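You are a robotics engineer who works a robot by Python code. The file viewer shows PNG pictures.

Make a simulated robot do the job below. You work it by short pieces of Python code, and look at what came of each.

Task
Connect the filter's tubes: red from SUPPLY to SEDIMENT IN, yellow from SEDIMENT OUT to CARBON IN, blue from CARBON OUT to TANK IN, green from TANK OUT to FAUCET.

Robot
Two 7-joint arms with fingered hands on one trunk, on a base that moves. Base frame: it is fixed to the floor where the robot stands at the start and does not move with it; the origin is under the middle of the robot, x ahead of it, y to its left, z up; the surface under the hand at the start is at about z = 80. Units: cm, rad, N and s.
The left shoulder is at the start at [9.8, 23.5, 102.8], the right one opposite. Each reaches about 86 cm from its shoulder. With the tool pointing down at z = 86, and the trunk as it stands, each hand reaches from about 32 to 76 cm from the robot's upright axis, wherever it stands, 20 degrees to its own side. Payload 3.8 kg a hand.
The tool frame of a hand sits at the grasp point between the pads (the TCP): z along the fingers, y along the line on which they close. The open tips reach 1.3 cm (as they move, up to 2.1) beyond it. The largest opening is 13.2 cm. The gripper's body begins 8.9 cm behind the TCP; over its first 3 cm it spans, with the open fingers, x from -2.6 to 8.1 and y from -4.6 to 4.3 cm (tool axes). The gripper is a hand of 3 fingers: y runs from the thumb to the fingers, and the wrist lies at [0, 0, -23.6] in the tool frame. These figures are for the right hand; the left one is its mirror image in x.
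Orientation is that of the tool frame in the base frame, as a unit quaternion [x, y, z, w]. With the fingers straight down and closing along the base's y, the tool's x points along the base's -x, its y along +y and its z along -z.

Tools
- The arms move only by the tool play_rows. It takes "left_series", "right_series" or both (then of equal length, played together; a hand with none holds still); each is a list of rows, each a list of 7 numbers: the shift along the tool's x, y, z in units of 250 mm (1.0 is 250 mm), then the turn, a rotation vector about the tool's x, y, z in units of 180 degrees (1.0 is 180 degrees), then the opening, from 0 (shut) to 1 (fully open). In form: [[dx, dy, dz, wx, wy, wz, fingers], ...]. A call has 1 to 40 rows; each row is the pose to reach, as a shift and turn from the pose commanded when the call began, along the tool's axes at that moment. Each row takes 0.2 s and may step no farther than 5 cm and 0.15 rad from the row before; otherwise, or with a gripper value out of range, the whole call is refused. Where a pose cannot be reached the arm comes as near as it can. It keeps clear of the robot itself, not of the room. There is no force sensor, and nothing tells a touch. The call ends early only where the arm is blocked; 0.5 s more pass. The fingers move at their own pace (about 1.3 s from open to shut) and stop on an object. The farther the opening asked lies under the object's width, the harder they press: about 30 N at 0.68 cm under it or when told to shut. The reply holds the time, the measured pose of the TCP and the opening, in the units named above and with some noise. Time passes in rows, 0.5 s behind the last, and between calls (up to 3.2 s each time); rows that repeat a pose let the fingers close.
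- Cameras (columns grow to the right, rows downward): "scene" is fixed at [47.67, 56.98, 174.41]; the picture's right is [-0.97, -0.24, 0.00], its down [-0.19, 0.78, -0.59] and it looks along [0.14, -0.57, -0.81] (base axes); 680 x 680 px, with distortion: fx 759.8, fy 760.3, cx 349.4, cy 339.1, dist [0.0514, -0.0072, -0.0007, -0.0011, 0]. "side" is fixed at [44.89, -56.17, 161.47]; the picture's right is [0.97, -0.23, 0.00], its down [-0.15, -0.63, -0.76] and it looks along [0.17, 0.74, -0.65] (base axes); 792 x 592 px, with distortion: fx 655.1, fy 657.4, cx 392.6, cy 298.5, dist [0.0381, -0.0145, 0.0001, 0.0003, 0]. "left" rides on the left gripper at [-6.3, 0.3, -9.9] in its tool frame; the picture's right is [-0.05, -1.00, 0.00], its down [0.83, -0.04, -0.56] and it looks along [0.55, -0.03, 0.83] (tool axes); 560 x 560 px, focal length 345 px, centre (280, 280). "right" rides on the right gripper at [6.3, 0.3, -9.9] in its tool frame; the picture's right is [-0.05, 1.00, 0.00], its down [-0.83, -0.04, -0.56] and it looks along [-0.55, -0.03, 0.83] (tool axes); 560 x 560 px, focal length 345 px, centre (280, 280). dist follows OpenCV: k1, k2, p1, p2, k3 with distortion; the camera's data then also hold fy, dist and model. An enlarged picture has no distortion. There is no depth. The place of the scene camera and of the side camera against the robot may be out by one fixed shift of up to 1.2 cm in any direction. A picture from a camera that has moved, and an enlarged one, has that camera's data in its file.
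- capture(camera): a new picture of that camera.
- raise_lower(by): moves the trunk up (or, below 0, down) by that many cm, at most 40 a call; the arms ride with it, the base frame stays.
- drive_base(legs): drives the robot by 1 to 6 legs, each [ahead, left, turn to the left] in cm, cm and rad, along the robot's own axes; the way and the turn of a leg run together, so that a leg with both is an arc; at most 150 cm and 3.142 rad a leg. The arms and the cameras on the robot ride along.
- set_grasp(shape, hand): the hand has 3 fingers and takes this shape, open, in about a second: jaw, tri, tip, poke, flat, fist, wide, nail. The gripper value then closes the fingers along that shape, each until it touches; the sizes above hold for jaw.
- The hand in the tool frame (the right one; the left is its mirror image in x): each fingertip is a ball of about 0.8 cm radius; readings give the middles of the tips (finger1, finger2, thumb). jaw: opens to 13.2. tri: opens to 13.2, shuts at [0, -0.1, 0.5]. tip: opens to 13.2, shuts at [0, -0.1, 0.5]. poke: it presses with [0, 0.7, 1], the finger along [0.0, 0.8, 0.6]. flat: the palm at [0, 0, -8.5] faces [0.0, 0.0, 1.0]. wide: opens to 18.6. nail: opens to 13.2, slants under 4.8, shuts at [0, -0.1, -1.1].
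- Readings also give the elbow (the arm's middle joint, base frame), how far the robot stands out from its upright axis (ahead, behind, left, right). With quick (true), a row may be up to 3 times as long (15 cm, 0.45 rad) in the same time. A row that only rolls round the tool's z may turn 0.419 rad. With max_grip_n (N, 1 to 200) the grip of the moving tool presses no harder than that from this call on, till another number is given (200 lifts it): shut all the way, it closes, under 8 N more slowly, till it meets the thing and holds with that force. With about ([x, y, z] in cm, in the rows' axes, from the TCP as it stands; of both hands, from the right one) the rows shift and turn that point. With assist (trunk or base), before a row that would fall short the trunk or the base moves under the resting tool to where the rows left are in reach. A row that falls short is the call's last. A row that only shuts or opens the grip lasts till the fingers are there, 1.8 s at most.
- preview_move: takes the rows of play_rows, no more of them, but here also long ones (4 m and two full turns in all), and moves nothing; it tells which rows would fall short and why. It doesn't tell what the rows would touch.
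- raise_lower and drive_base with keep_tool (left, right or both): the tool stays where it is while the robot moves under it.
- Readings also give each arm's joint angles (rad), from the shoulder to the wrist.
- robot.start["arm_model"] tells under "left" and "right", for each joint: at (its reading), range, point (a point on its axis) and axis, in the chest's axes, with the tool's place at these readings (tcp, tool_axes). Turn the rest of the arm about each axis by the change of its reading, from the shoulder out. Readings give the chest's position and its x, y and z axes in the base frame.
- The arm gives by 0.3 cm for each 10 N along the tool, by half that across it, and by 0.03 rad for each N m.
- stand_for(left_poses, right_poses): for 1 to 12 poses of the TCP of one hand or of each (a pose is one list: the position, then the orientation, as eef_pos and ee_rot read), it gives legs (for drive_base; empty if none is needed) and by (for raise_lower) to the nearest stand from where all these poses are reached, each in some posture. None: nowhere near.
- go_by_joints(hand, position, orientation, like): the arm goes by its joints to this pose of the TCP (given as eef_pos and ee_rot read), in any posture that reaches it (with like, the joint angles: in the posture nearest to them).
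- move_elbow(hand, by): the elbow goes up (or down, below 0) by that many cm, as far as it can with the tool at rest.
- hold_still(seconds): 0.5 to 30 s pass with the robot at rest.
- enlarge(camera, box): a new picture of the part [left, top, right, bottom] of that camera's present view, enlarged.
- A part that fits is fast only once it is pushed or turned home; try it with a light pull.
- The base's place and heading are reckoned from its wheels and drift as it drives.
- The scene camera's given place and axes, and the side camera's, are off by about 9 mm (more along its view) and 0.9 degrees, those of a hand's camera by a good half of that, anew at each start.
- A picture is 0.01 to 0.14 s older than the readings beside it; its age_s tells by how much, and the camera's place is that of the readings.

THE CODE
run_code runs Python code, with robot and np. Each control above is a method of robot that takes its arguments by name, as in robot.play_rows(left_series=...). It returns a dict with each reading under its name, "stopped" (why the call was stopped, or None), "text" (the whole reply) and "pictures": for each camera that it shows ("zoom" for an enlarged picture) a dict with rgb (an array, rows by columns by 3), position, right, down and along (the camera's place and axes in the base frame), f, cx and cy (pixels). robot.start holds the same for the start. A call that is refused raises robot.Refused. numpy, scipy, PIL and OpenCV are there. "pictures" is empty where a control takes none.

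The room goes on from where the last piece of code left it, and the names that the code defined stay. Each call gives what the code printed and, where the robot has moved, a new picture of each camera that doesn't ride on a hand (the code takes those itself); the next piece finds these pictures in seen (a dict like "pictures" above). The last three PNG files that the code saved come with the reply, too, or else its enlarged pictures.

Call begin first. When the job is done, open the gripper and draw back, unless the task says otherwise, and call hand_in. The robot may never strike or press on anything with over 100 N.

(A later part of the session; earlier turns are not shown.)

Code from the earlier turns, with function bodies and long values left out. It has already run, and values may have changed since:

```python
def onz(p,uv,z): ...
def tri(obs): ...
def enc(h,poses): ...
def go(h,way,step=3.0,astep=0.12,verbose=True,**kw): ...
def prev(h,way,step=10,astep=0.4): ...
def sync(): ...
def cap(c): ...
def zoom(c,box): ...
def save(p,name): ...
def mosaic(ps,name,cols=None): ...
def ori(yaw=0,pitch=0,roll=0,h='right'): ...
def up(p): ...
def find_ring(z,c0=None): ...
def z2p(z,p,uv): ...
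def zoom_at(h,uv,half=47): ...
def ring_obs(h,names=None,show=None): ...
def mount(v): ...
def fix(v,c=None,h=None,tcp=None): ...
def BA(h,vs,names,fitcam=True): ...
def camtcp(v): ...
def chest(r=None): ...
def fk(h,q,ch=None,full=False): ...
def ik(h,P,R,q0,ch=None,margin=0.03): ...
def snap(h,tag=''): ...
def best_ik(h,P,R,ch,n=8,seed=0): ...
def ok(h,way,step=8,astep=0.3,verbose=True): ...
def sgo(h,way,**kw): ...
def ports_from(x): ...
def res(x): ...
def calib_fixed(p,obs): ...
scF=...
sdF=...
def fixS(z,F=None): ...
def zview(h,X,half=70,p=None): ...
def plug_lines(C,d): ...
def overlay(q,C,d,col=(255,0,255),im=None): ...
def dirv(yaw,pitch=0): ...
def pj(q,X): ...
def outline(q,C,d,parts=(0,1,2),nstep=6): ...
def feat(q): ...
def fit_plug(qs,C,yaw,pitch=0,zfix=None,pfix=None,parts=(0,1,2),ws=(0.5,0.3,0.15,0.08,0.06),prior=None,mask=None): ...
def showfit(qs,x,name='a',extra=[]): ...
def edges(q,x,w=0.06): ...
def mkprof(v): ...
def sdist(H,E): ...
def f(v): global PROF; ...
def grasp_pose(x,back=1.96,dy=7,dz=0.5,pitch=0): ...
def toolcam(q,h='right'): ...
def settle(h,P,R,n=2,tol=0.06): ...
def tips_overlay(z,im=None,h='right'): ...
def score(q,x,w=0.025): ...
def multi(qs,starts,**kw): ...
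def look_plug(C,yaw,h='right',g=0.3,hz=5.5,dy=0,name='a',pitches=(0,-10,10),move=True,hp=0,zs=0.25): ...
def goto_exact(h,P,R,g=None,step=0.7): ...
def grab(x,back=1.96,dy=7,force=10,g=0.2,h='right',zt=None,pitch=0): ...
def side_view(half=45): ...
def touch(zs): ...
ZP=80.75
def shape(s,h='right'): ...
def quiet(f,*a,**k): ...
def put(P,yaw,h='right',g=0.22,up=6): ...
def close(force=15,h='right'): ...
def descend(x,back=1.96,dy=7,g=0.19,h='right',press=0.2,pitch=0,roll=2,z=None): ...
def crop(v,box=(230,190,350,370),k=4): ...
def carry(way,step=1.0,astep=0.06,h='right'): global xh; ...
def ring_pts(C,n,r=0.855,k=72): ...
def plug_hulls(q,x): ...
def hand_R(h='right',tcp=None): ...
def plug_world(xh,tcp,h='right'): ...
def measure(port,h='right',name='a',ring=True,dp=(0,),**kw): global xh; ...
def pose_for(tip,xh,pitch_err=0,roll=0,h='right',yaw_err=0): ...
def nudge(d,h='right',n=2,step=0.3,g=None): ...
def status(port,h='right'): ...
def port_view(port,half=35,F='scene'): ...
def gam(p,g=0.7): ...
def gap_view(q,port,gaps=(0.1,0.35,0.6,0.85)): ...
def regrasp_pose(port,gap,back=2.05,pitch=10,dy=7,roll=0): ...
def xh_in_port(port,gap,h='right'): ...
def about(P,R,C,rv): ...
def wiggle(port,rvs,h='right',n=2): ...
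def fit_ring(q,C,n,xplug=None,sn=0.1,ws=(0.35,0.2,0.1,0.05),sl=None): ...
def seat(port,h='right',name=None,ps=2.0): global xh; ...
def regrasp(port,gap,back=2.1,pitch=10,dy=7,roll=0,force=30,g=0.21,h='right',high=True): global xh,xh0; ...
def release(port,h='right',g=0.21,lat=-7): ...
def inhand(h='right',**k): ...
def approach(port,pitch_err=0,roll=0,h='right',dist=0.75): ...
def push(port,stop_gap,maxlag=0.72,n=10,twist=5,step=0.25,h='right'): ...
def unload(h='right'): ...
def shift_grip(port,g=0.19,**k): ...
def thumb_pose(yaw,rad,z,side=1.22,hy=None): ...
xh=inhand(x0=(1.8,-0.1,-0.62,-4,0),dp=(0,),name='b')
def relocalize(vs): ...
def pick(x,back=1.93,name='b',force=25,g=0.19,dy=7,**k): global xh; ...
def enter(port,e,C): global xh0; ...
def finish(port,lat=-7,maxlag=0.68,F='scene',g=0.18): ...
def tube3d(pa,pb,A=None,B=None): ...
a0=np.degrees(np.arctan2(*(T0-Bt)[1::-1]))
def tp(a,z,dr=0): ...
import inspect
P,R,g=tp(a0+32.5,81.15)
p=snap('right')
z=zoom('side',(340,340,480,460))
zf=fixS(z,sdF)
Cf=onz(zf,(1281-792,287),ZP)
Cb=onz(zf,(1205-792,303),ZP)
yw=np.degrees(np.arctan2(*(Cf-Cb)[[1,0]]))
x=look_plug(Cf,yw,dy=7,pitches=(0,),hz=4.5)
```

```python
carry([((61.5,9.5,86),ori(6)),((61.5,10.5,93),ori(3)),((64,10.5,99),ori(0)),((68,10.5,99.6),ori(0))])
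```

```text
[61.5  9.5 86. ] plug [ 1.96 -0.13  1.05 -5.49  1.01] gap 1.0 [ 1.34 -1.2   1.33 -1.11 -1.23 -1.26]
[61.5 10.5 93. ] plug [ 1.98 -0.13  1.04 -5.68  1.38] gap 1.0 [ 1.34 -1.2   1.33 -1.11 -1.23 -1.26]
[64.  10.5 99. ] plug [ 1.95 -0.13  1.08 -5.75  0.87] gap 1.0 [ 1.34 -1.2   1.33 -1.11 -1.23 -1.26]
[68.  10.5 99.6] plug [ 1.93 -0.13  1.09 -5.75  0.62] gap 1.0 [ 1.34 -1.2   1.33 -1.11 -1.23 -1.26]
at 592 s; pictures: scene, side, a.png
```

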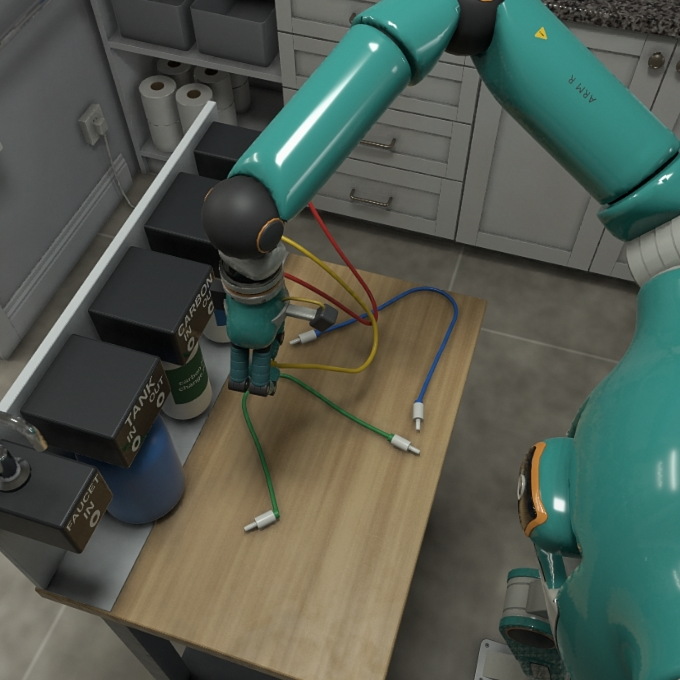

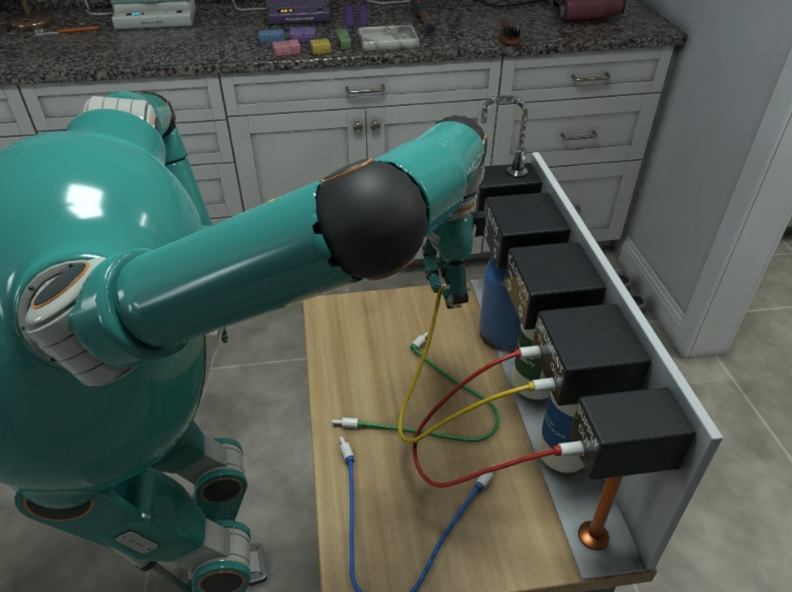

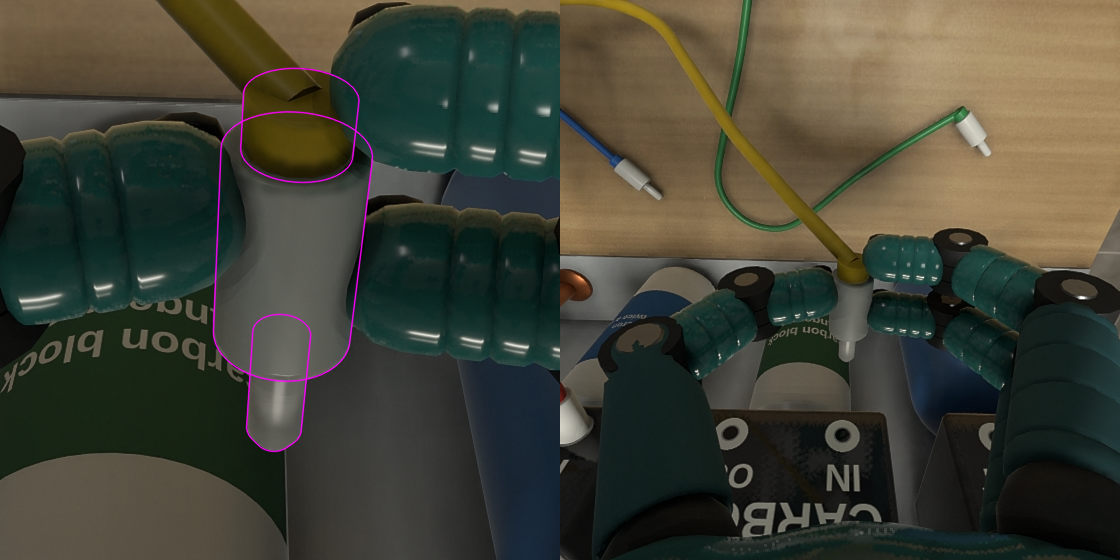

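```python
e,C,xw=approach('CAR_IN',roll=0)
```

```text
in hand [ 1.97 -0.13  1.05 -5.68  0.97] | axis err yaw -0.1 pitch 0.3 | tip-port (in,left,up) [-0.83  0.17  0.06] | ring-model [ 0.08 -0.09 -0.19] [63, 0.0017553880141714402]
at 594 s; pictures: scene, side, a.png
```

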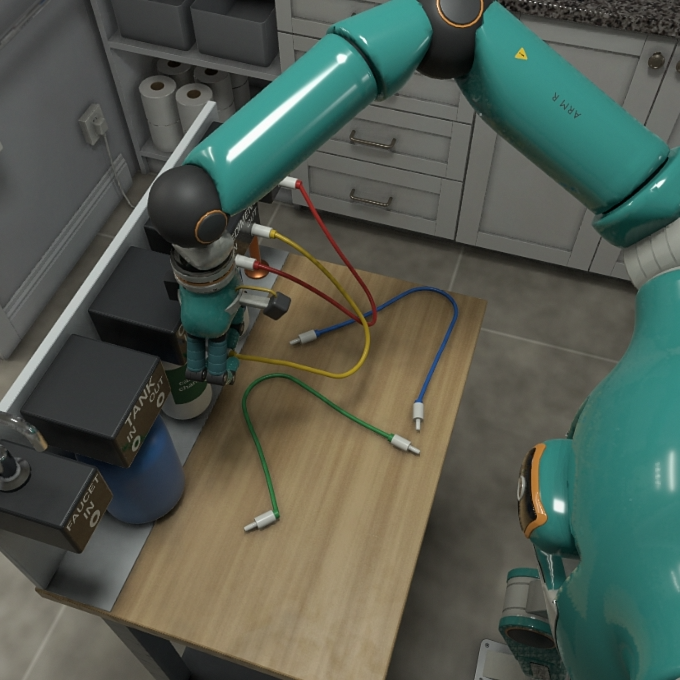

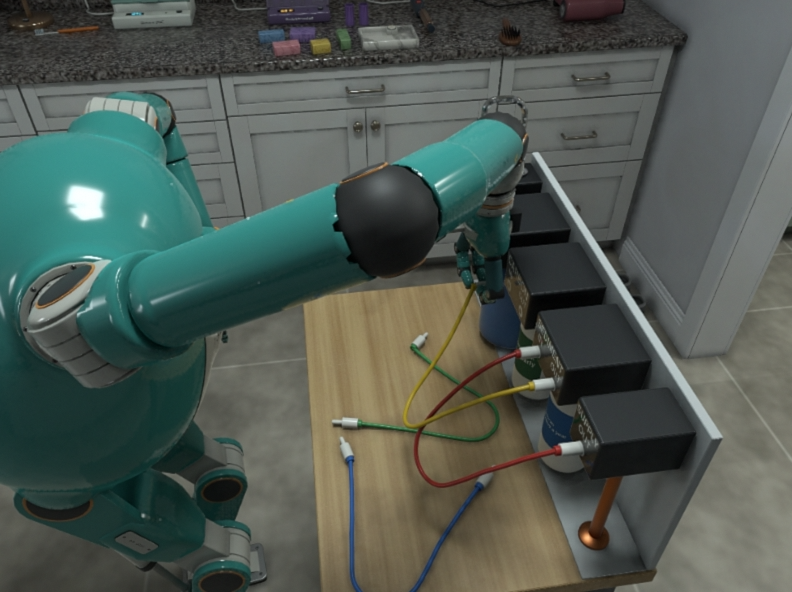

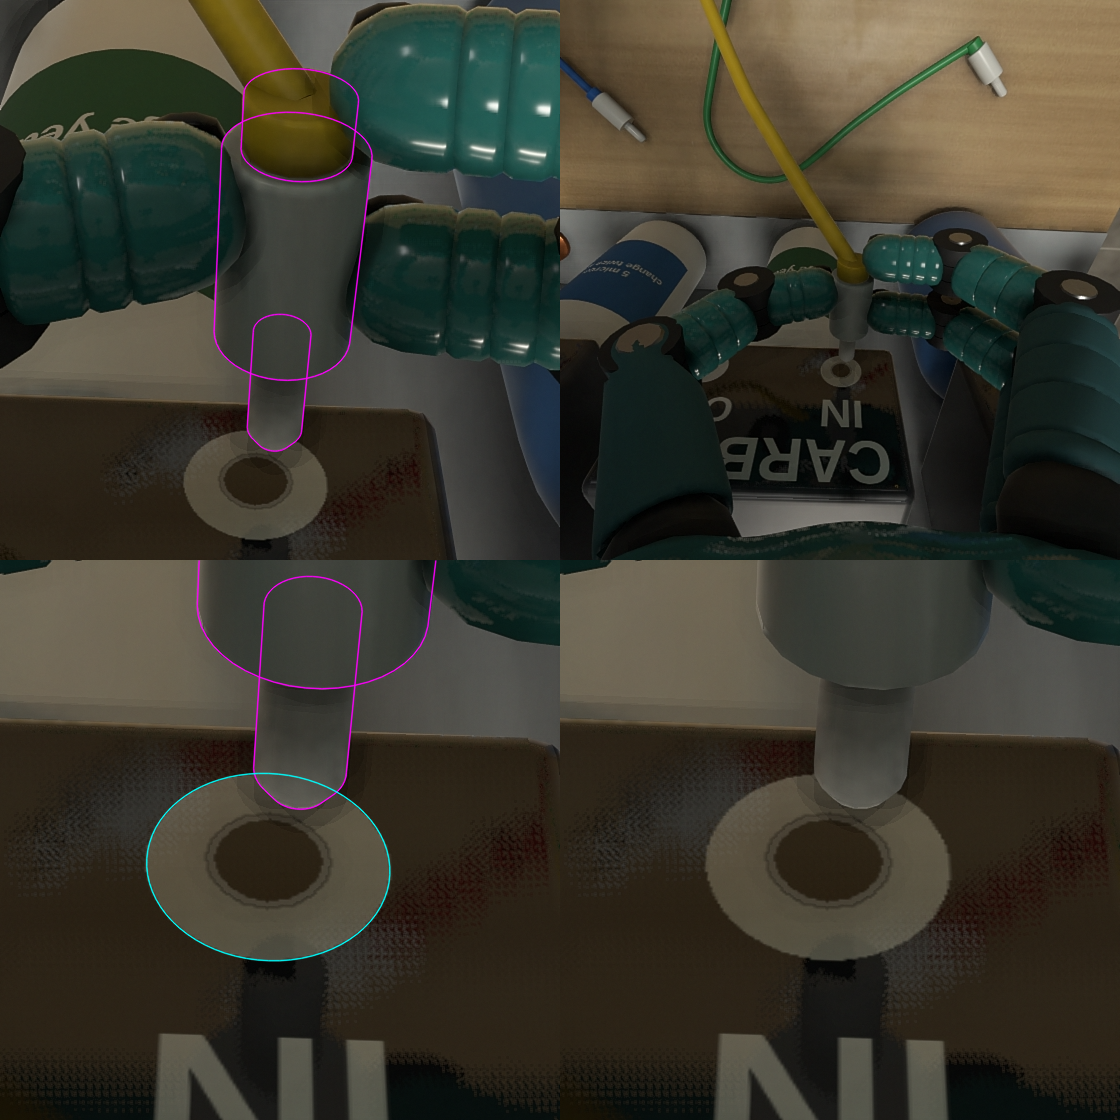

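```python
ims=enter('CAR_IN',e,C)
mosaic(ims,'a')
```

```text
tip (if no slip) [-0.22 -0.07  0.  ] lag [ 0.04 -0.03 -0.07] gap 1.0
tip (if no slip) [ 0.14 -0.02 -0.01] lag [-0.02  0.03 -0.08] gap 1.0
hand [ 1.98 -0.13  1.05 -5.76  1.18] | front-ring [-1.27 -0.   -0.06] GAP 1.32 | ring-model [ 0.01 -0.03  0.06] 60 | lag [-0.15  0.01 -0.08] grip 1.0
lag0 [-0.02  0.02 -0.13]
at 597 s; pictures: scene, side, a.png
```

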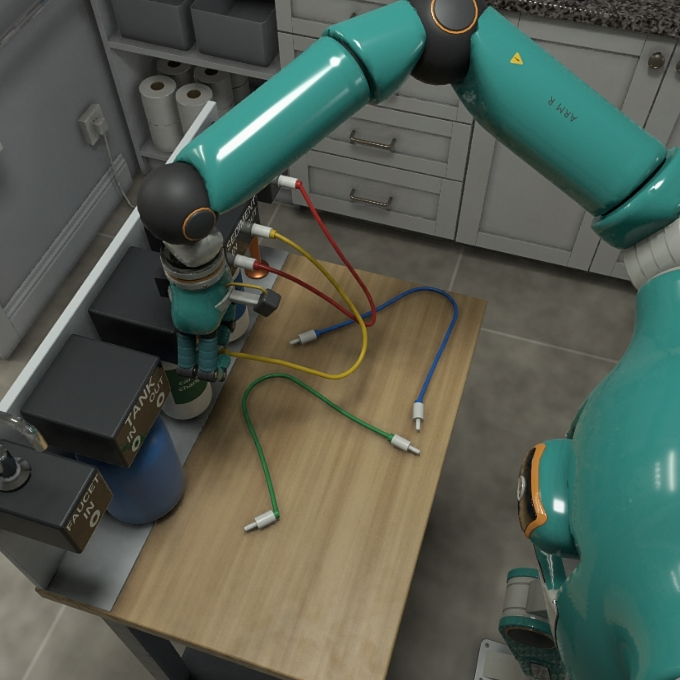

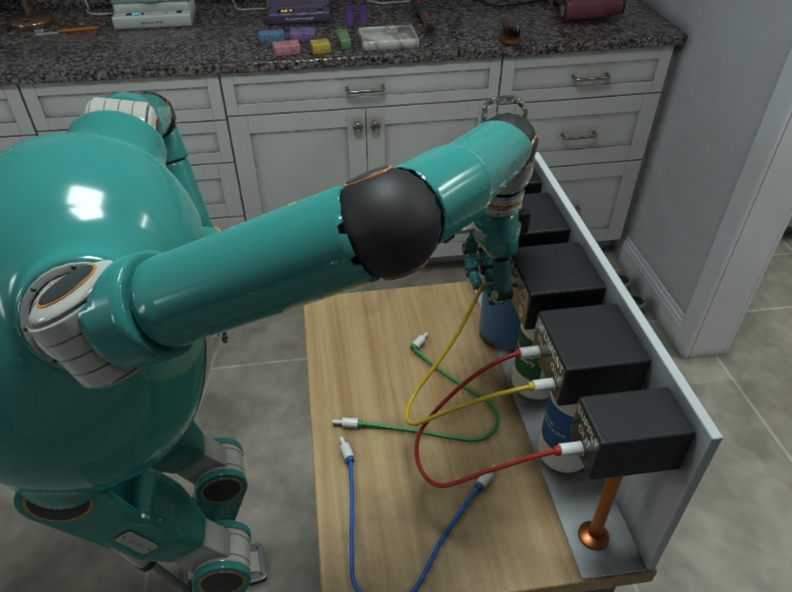

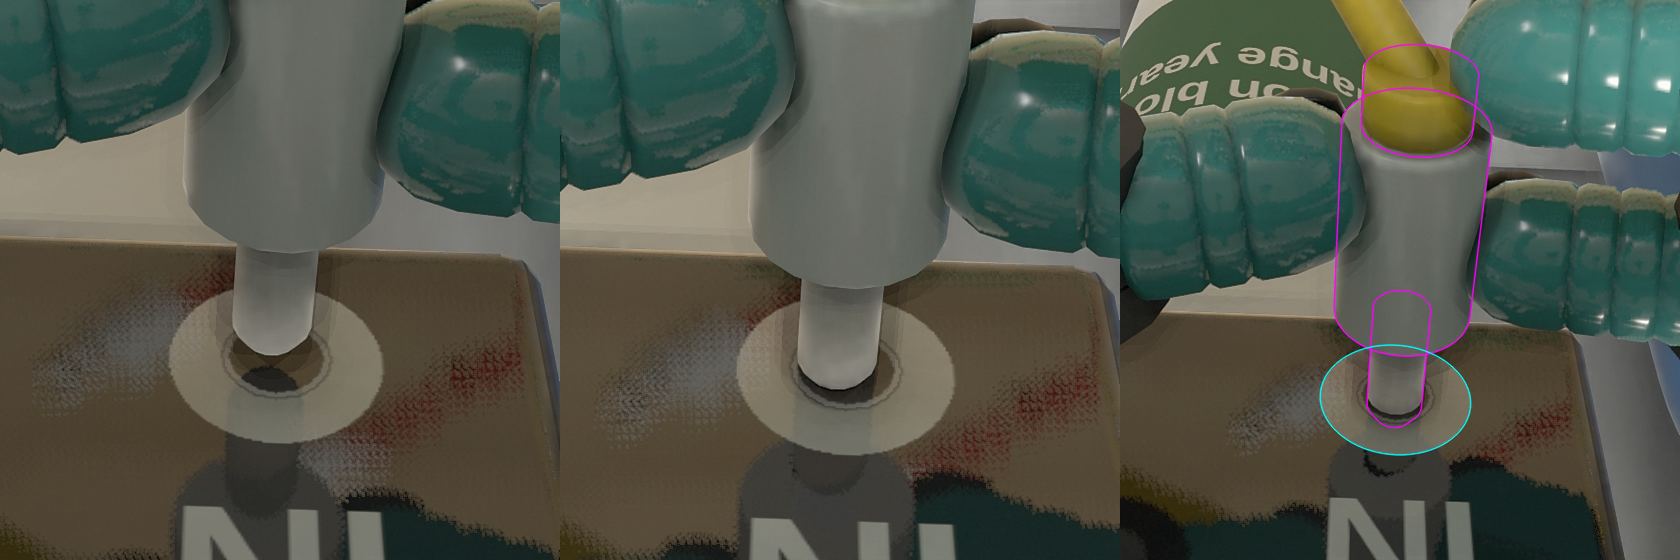

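```python
ims=push('CAR_IN',0.66)
mosaic(ims[-3:],'a')
```

```text
hand [ 1.95 -0.11  1.05 -5.31  1.15] | front-ring [-1.1  -0.   -0.05] GAP 1.15 | ring-model [0.   0.   0.06] 56 | lag [-0.21  0.02 -0.06] grip 0.95
hand [ 1.95 -0.11  1.04 -5.49  1.07] | front-ring [-1.    0.   -0.07] GAP 1.07 | ring-model [0.01 0.07 0.08] 54 | lag [-0.34  0.1  -0.05] grip 0.88
hand [ 1.93 -0.12  1.05 -5.72  0.98] | front-ring [-0.63  0.01 -0.13] GAP 0.75 | ring-model [0.03 0.06 0.11] 40 | lag [-0.19  0.11 -0.09] grip 0.88
hand [ 1.92 -0.14  1.05 -6.02  0.94] | front-ring [-0.59  0.01 -0.04] GAP 0.62 | ring-model [ 0.   -0.05  0.12] 38 | lag [-0.42  0.01  0.01] grip 0.88
at 599 s; pictures: scene, side, a.png
```

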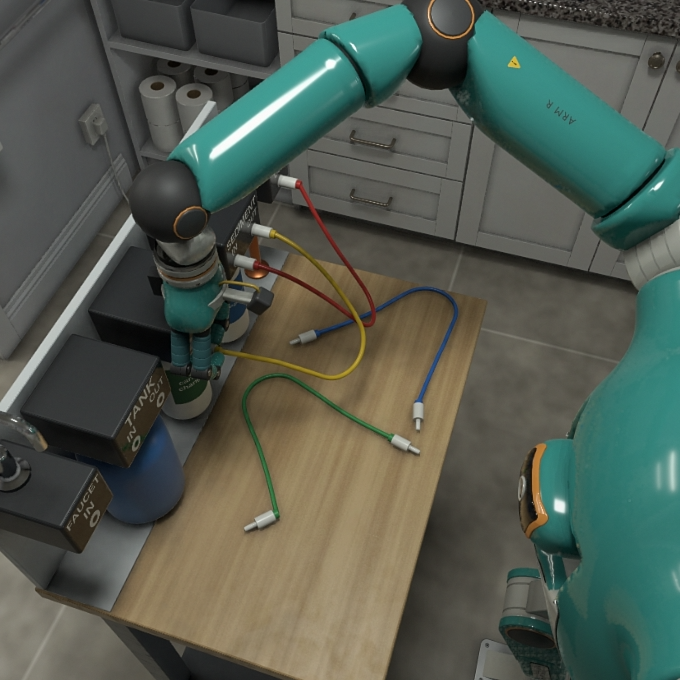

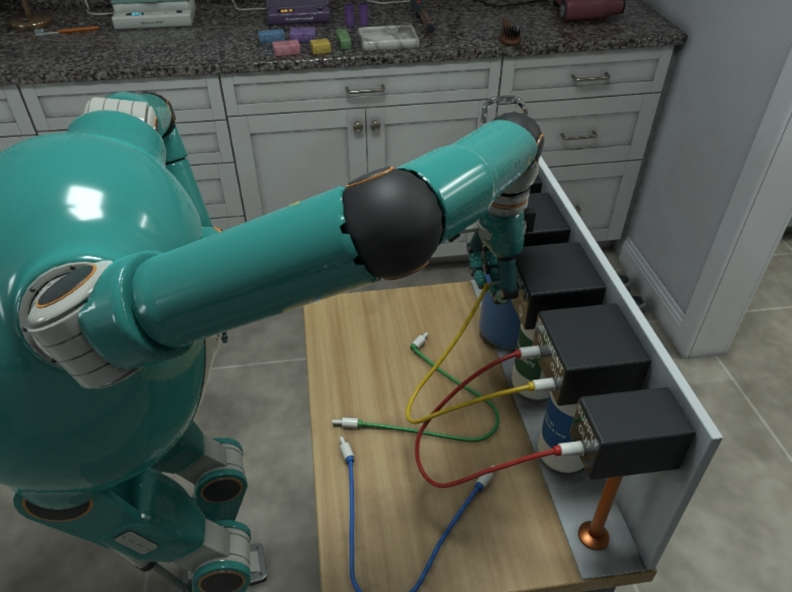

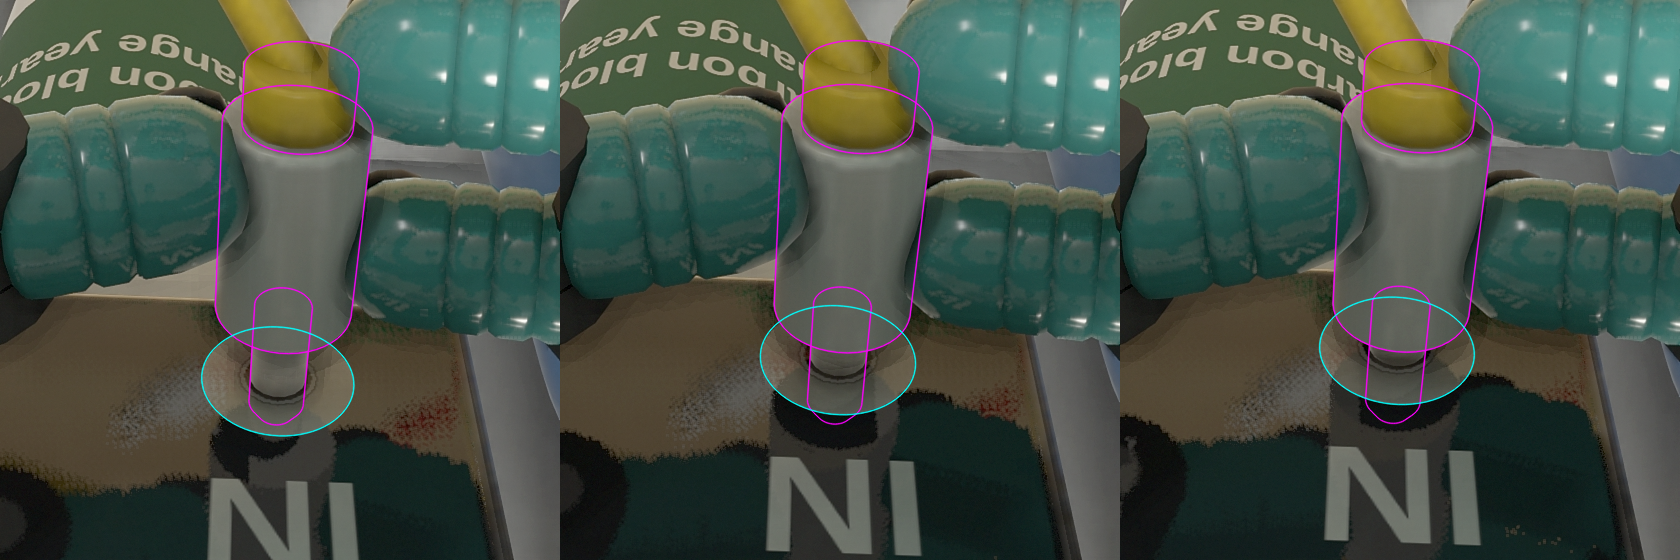

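```python
ims=shift_grip('CAR_IN',back=2.08,pitch=7,roll=0,g=0.18)
ims+=push('CAR_IN',0.03,n=8)
mosaic([ims[0]]+ims[-2:],'a')
```

```text
CAR_IN gap 0.63 yaw 0.9 pitch 0.7 ring-model [-0.    0.01 -0.06] 40
correct [ 0.06 -0.    0.02]
right at [74.61  9.98 99.13] err [-0.   -0.06 -0.21] 0.005 gap 0.81 t 605.8
[[1.14, 0.93, -1.3], [-1.2, 1.23, -1.11], [0.03, -1.23, -1.24]]
xh0 [ 2.04 -0.22  1.06 -6.83 -6.9 ]
hand [ 2.19 -0.22  1.05 -8.4  -7.17] | front-ring [-0.49  0.05 -0.04] GAP 0.54 | ring-model [ 0.01 -0.03  0.04] 36 | lag [-0.04 -0.02 -0.18] grip 0.81
hand [ 2.17 -0.21  1.06 -8.33 -7.19] | front-ring [-0.48  0.05 -0.04] GAP 0.54 | ring-model [ 0.01 -0.02  0.05] 36 | lag [-0.27 -0.03 -0.17] grip 0.79
hand [ 2.16 -0.21  1.06 -8.42 -7.15] | front-ring [-0.45  0.05 -0.05] GAP 0.51 | ring-model [0.   0.01 0.08] 36 | lag [-0.48  0.01 -0.15] grip 0.79
hand [ 2.15 -0.21  1.06 -8.4  -7.15] | front-ring [-0.42  0.05 -0.05] GAP 0.48 | ring-model [0.01 0.02 0.08] 35 | lag [-0.69  0.02 -0.14] grip 0.79
hand [ 2.15 -0.22  1.05 -8.78 -7.35] | front-ring [-0.27  0.05 -0.06] GAP 0.34 | ring-model [-0.   -0.07  0.01] 35 | lag [-0.63 -0.08 -0.24] grip 0.79
hand [ 2.14 -0.23  1.05 -8.79 -7.26] | front-ring [-0.09  0.05 -0.01] GAP 0.10 | ring-model [-0.01 -0.03 -0.03] 36 | lag [-0.6  -0.03 -0.22] grip 0.8
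hand [ 2.2  -0.21  1.05 -8.26 -7.1 ] | front-ring [ 0.18  0.03 -0.06] GAP -0.11 | ring-model [ 0.01 -0.03  0.14] 34 | lag [-0.55 -0.07 -0.11] grip 0.81
at 614 s; pictures: scene, side, a.png
```

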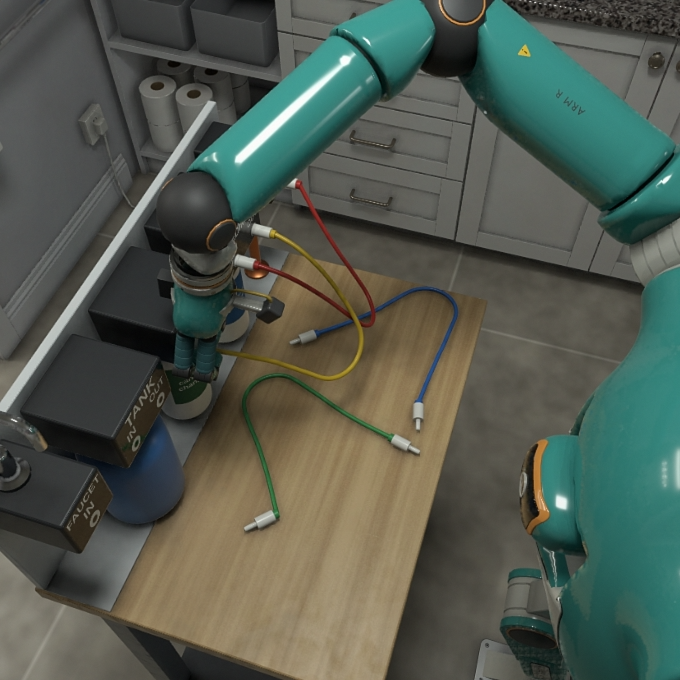

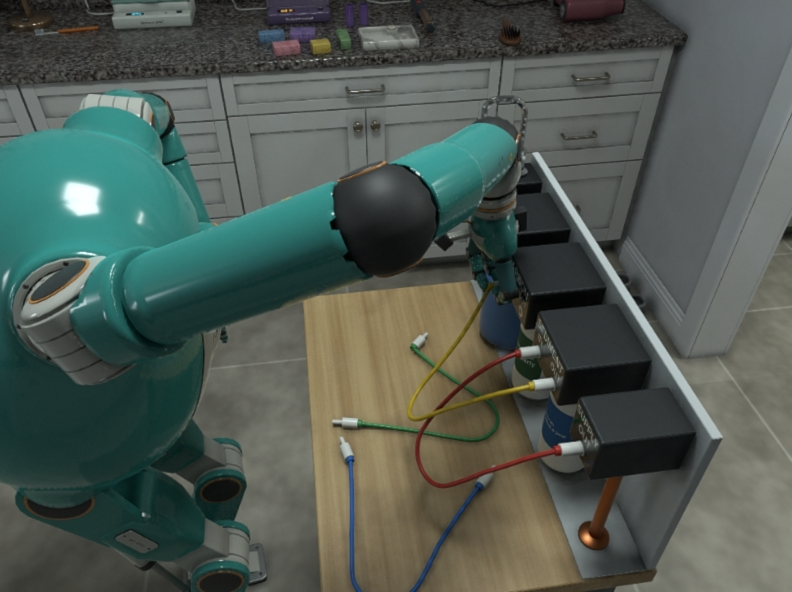

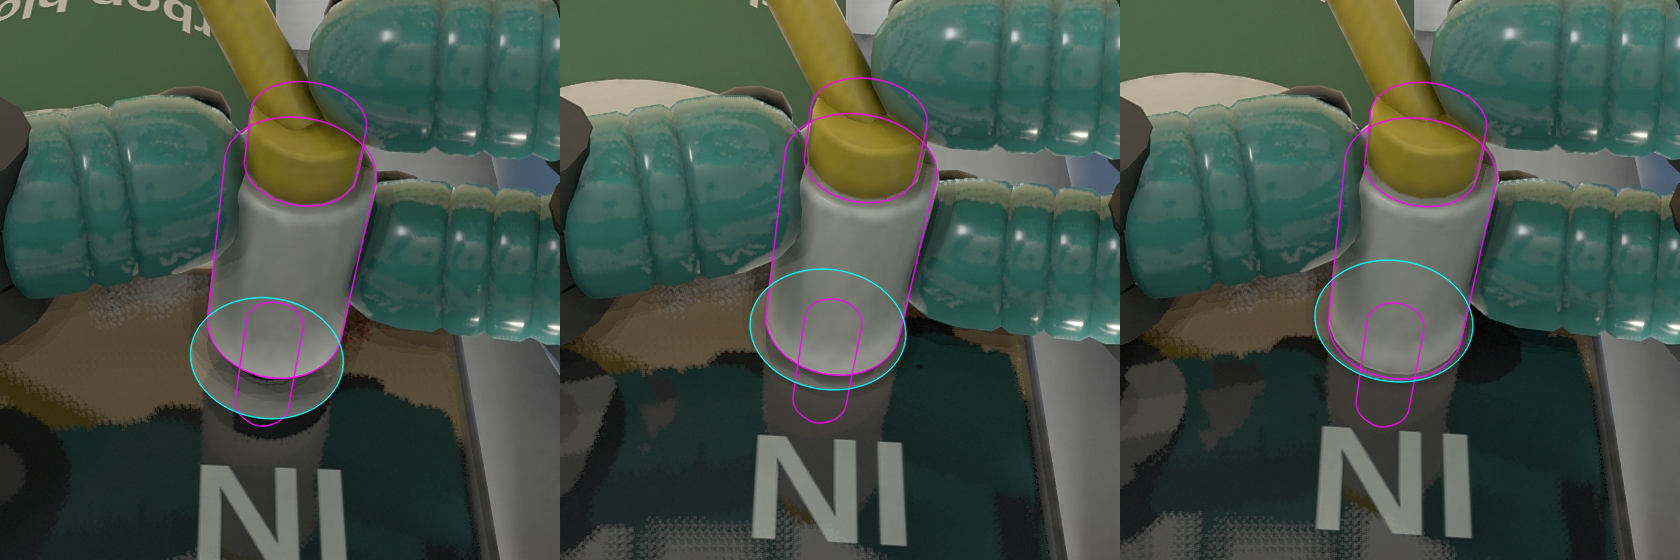

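```python
finish('CAR_IN',lat=-4)
```

```text
hand [ 2.19 -0.23  1.05 -8.7  -7.09] | front-ring [ 0.15  0.04 -0.08] GAP -0.06 | ring-model [0.   0.   0.14] 35 | lag [-0.77 -0.01 -0.11] grip 0.8
pull:
hand [ 2.16 -0.21  1.06 -8.53 -6.95] | front-ring [ 0.06  0.04 -0.07] GAP 0.01 | ring-model [-0.    0.03  0.07] 35 | lag [ 0.1   0.02 -0.19] grip 0.78
right at [ 68.8    6.55 108.49] err [0.   0.06 0.03] 0.004 gap 2.48 t 622.8
CAR_IN gap 0.06 yaw -1.1 pitch -1.1 ring-model [-0.    0.33  0.17] 35
at 623 s; pictures: scene, side, a.png
```

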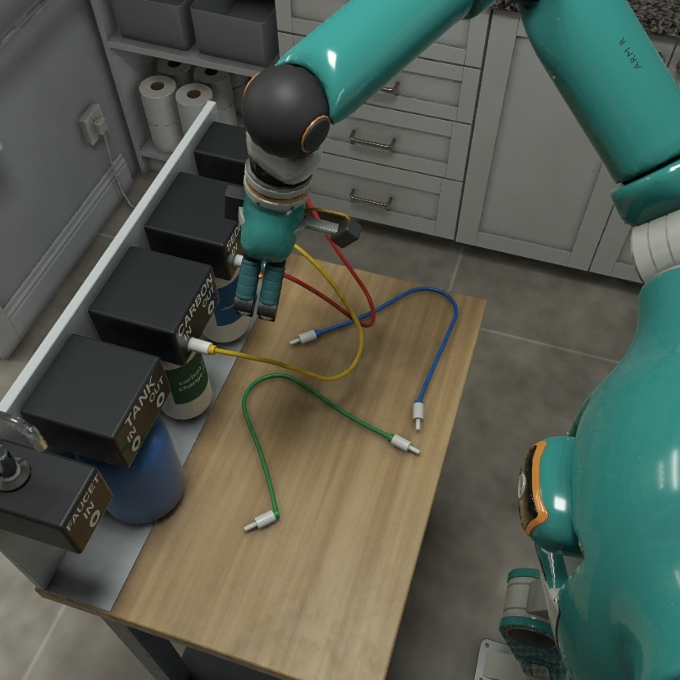

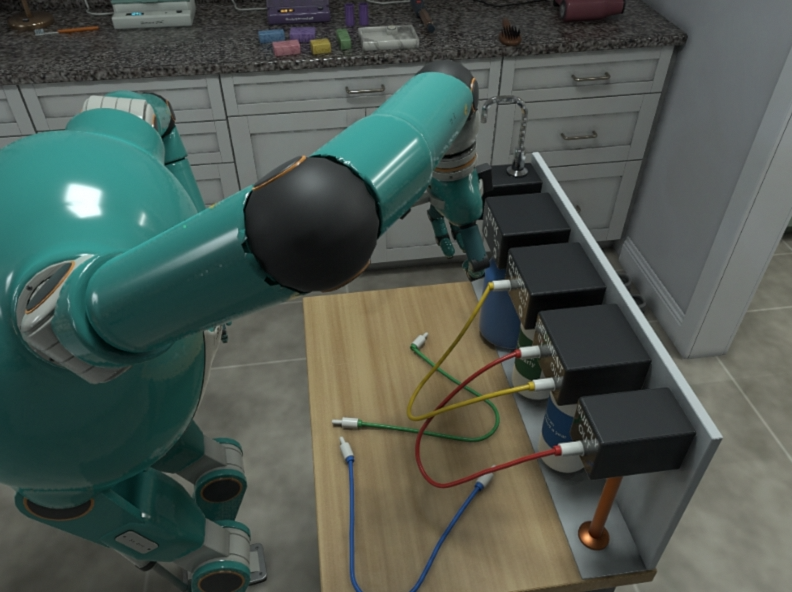

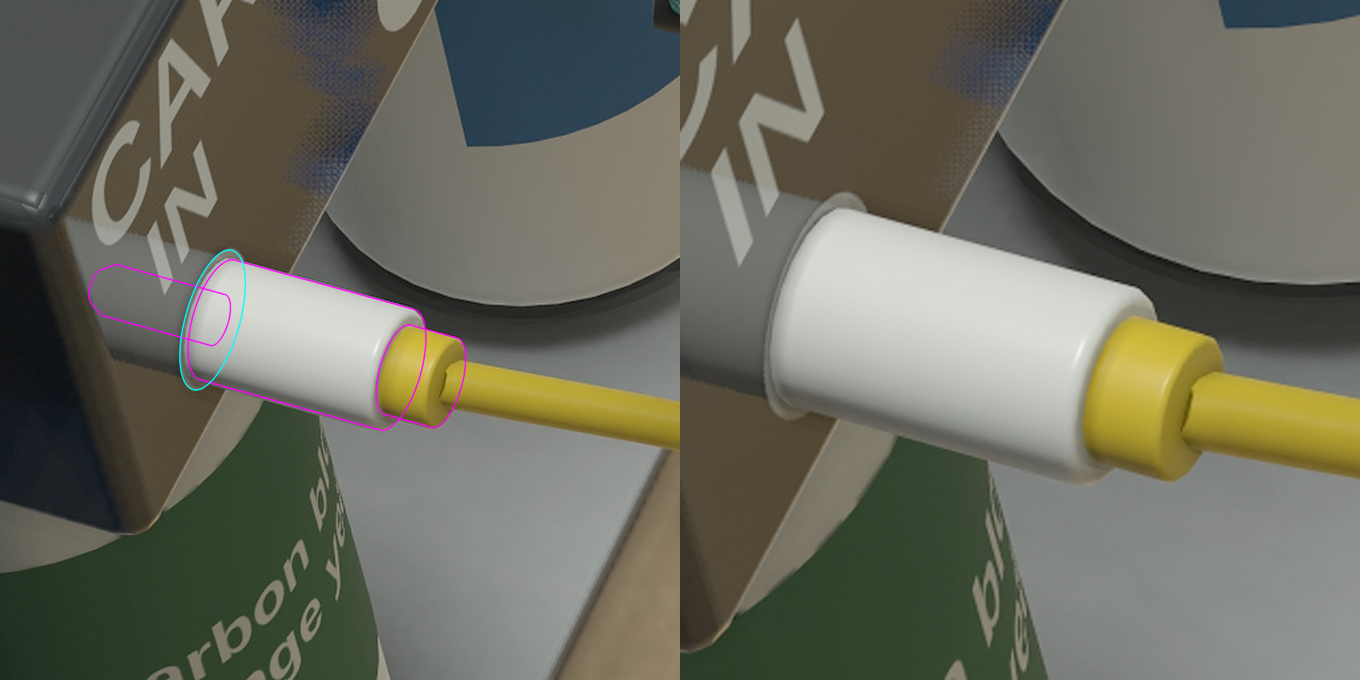

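```python
zs=fixS(zoom('side',(300,320,540,500)),sdF); zc=fixS(zoom('scene',(270,270,490,490)),scF)
mosaic([zs,zc],'a')
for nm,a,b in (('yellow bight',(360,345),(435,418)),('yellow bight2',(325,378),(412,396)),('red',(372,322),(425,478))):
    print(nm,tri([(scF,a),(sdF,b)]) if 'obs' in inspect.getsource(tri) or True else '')
```

```text
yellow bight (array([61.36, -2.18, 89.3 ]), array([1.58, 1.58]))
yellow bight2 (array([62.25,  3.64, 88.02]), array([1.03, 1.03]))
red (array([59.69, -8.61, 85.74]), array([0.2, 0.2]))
at 623 s; pictures: a.png
```

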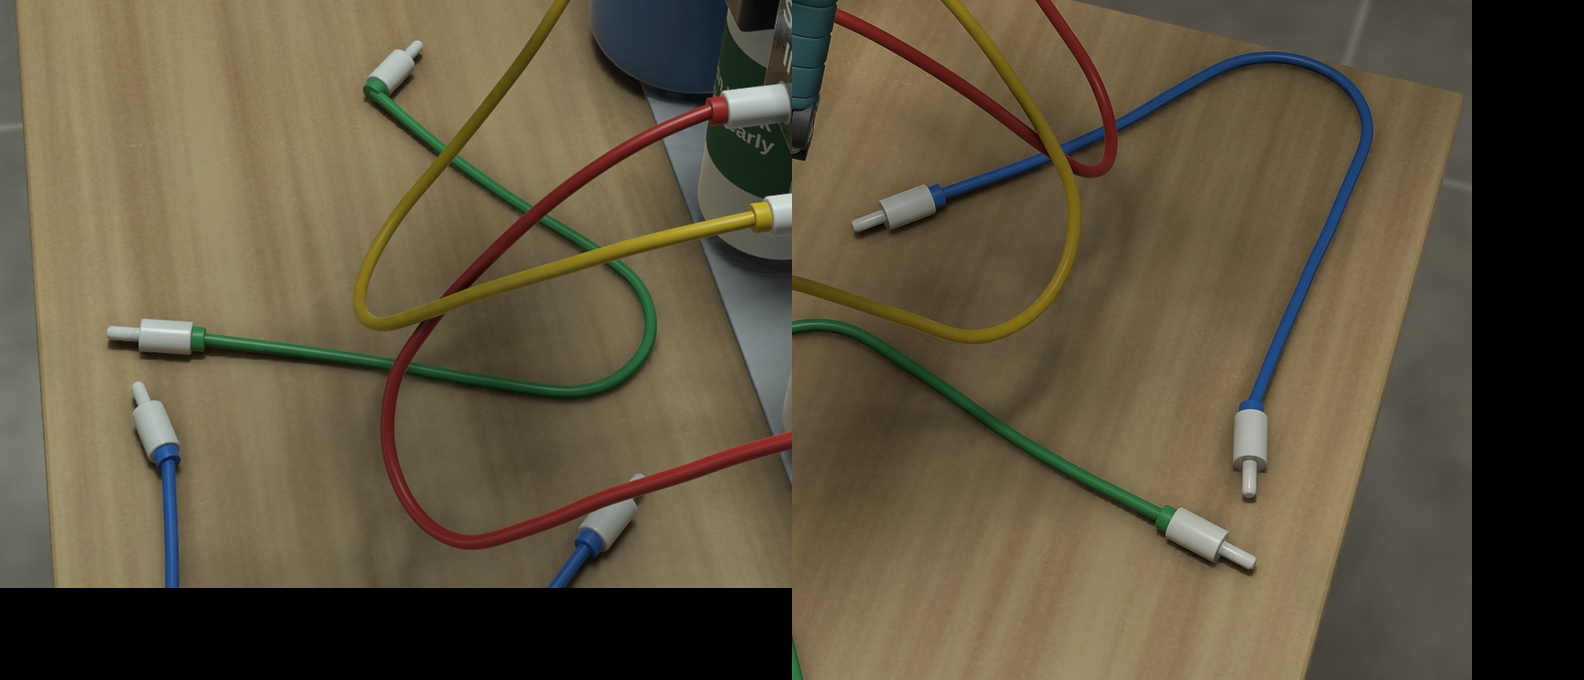

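```python
Cf=onz(zc,(1250-792,462),ZP); Cb=onz(zc,(1251-792,412),ZP); yw=np.degrees(np.arctan2(*(Cf-Cb)[[1,0]])); print(Cf,Cb,yw)
Cf2=onz(zs,(146,406),ZP); print(Cf2)
sgo('right',[((60,8,108),ori(40,0,0),0.3),((51.5,3,100),ori(100,0,0),0.3)],step=2.5)
x=look_plug((Cf+Cf2)/2,yw,dy=7,pitches=(0,),hz=4.5)
```

```text
[50.52  2.71 80.75] [50.92  0.16 80.75] 98.94496110229507
[50.83  2.88 80.75]
right at [51.39  2.9  99.92] err [-0.11 -0.1  -0.08] 0.005 gap 3.83 t 626.1
0.476 [50.73  2.39 80.91 98.75 -0.1 ]
0.476 [50.73  2.39 80.91 98.75 -0.1 ]
0.476 [50.73  2.39 80.91 98.74 -0.11]
at 628 s; pictures: scene, side, a.png
```

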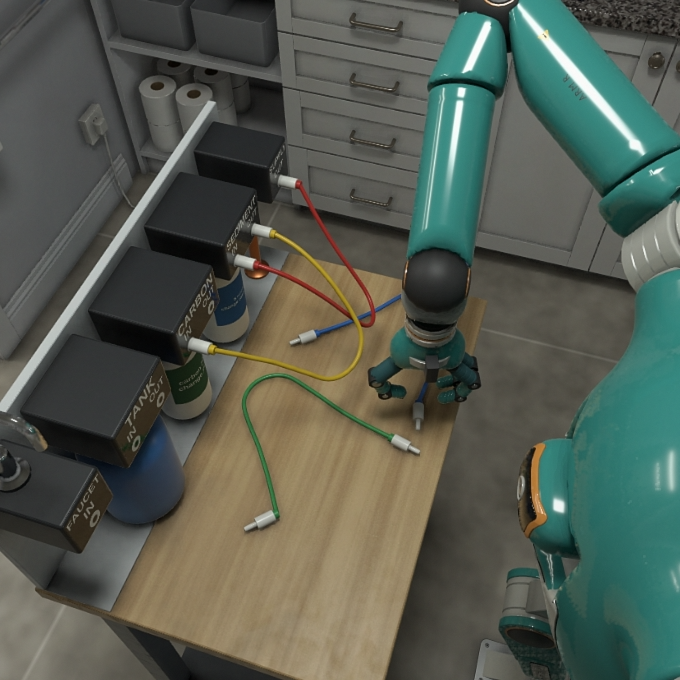

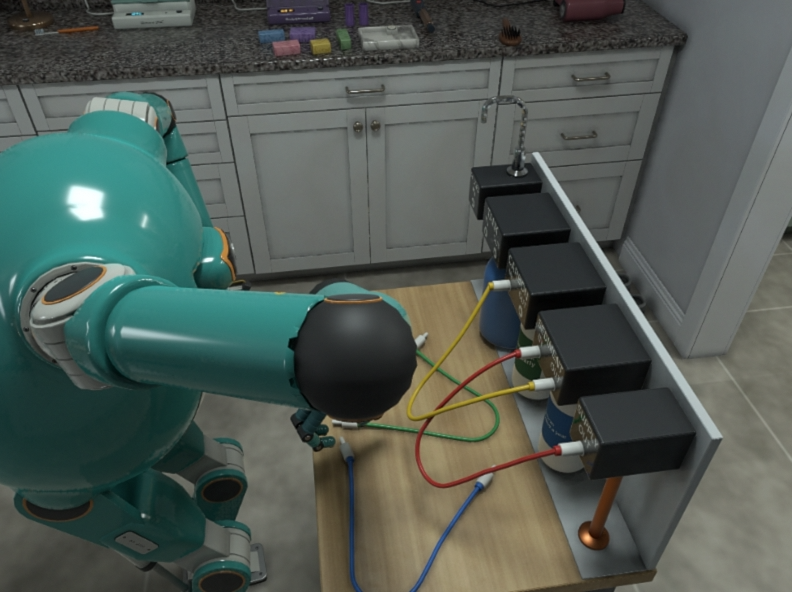

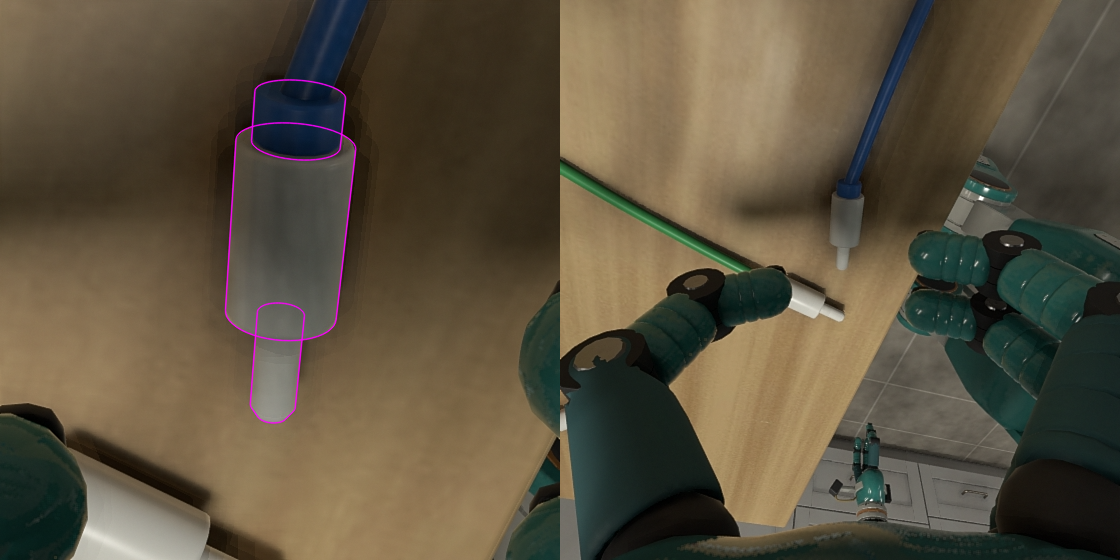

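```python
pick(x,back=1.9)
if abs(xh[2]-1.08)<0.25 and abs(xh[3]+6)<5:
    carry([((52.5,3,87),ori(103)),((53.5,10,93),ori(100)),((54,17,99),ori(97))])
```

```text
right at [51.06  0.52 79.58] err [-0.06 -0.01  0.24] 0.006 gap 2.58 t 630.3
aim [51.04  0.52 79.6 ]
before closing [ 1.85 -0.29  1.14 -7.01  0.32]
right at [51.03  0.5  79.51] err [-0.09 -0.03  0.17] 0.006 gap 1.25 t 632.3
[[1.12, 1.38, -1.25], [-1.17, 1.31, -1.34], [0.05, -1.31, -1.41]]
right at [50.96  0.38 81.81] err [-0.16 -0.15  0.07] 0.005 gap 0.95 t 634.3
[[1.21, 1.24, -1.06], [-1.13, 1.29, -1.11], [0.09, -1.19, -1.29]]
0.39 [ 1.98 -0.17  1.05 -6.41  2.07]
0.389 [ 1.97 -0.17  1.05 -6.42  2.05]
0.389 [ 1.97 -0.17  1.05 -6.45  2.03]
[52.5  3.  87. ] plug [ 2.01 -0.18  0.99 -6.75  2.02] gap 0.95 [ 1.24 -1.06  1.26 -1.11 -1.19 -1.29]
[53.5 10.  93. ] plug [ 1.99 -0.19  1.03 -6.83  2.16] gap 0.94 [ 1.24 -1.06  1.26 -1.11 -1.19 -1.29]
[54 17 99] plug [ 2.01 -0.19  1.04 -6.92  3.19] gap 0.94 [ 1.24 -1.06  1.26 -1.11 -1.19 -1.29]
at 642 s; pictures: scene, side, b.png, a.png
```

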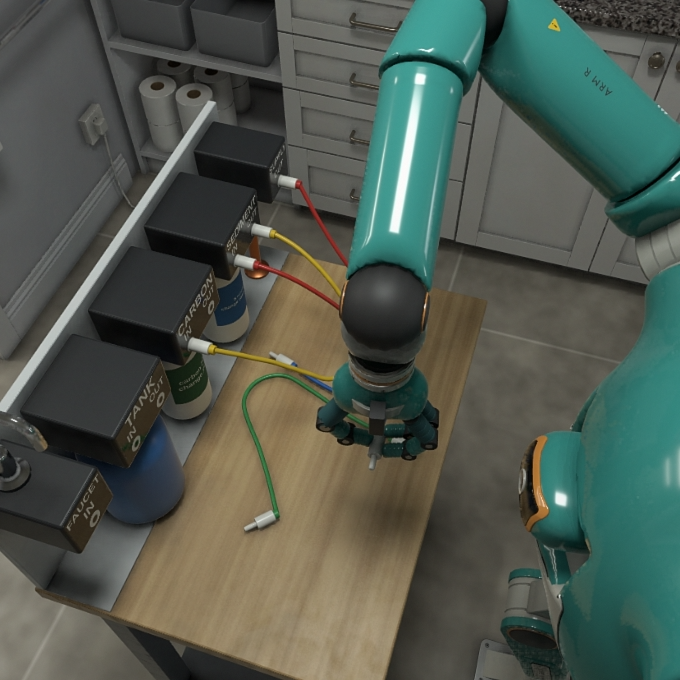

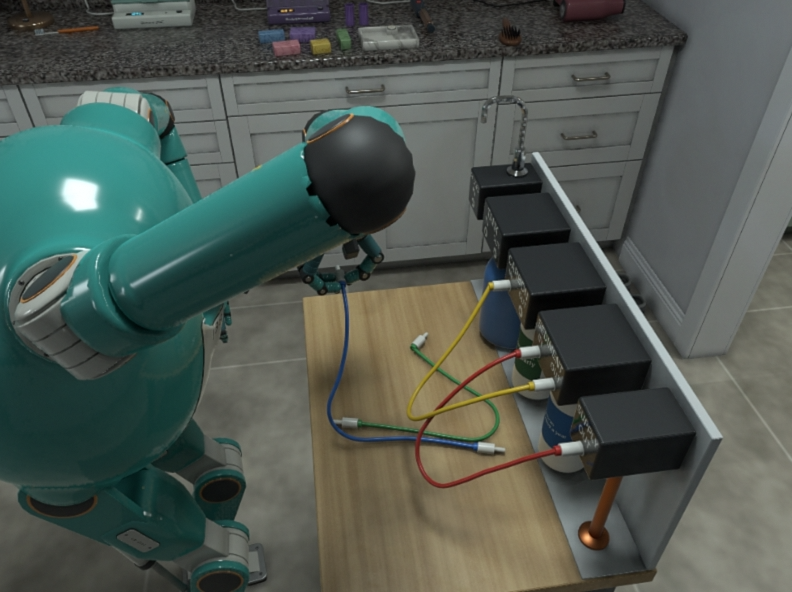

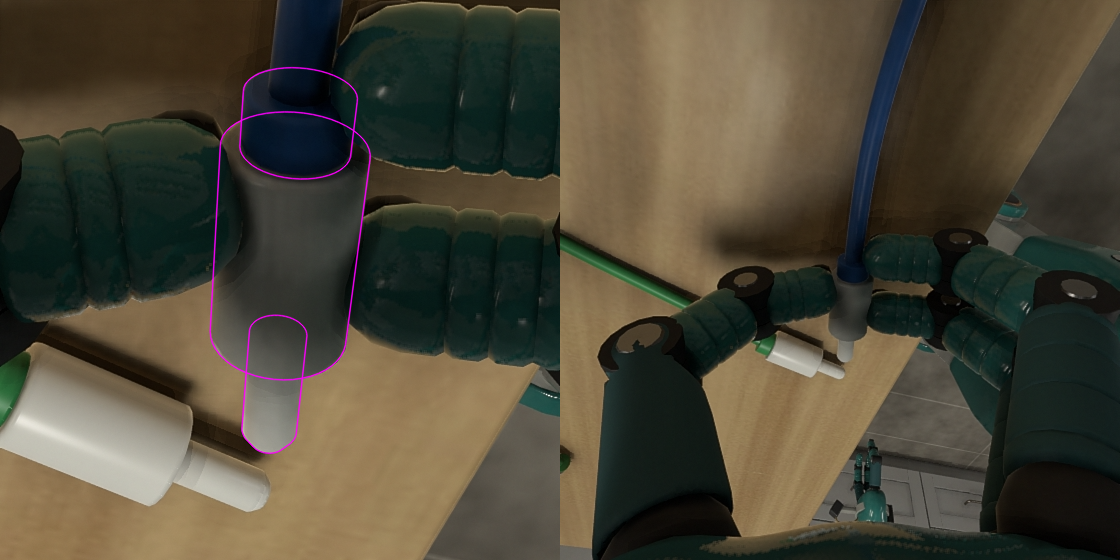

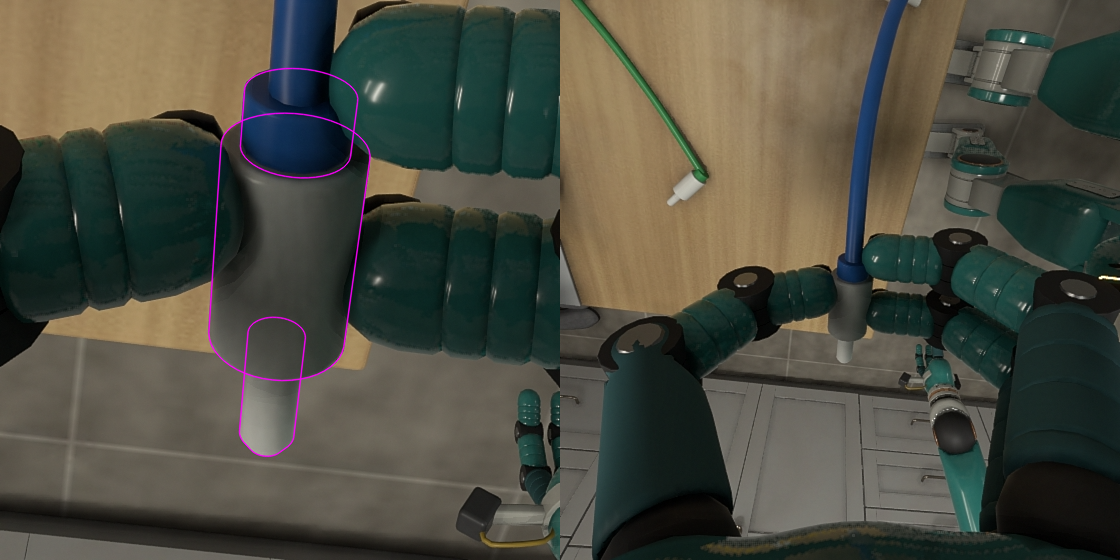

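```python
carry([((53,20,104),ori(97)),((53,25,107),ori(97))])
save(zoom('side',(280,250,560,470)),'b')
```

```text
[ 53  20 104] plug [ 2.01 -0.19  1.15 -6.9   7.7 ] gap 0.9 [ 1.14 -1.11  1.26 -1.11 -1.19 -1.29]
[ 53  25 107] plug [ 1.99 -0.18  1.18 -6.77  8.27] gap 0.89 [ 1.14 -1.11  1.26 -1.11 -1.19 -1.29]
at 651 s; pictures: scene, side, a.png, b.png
```

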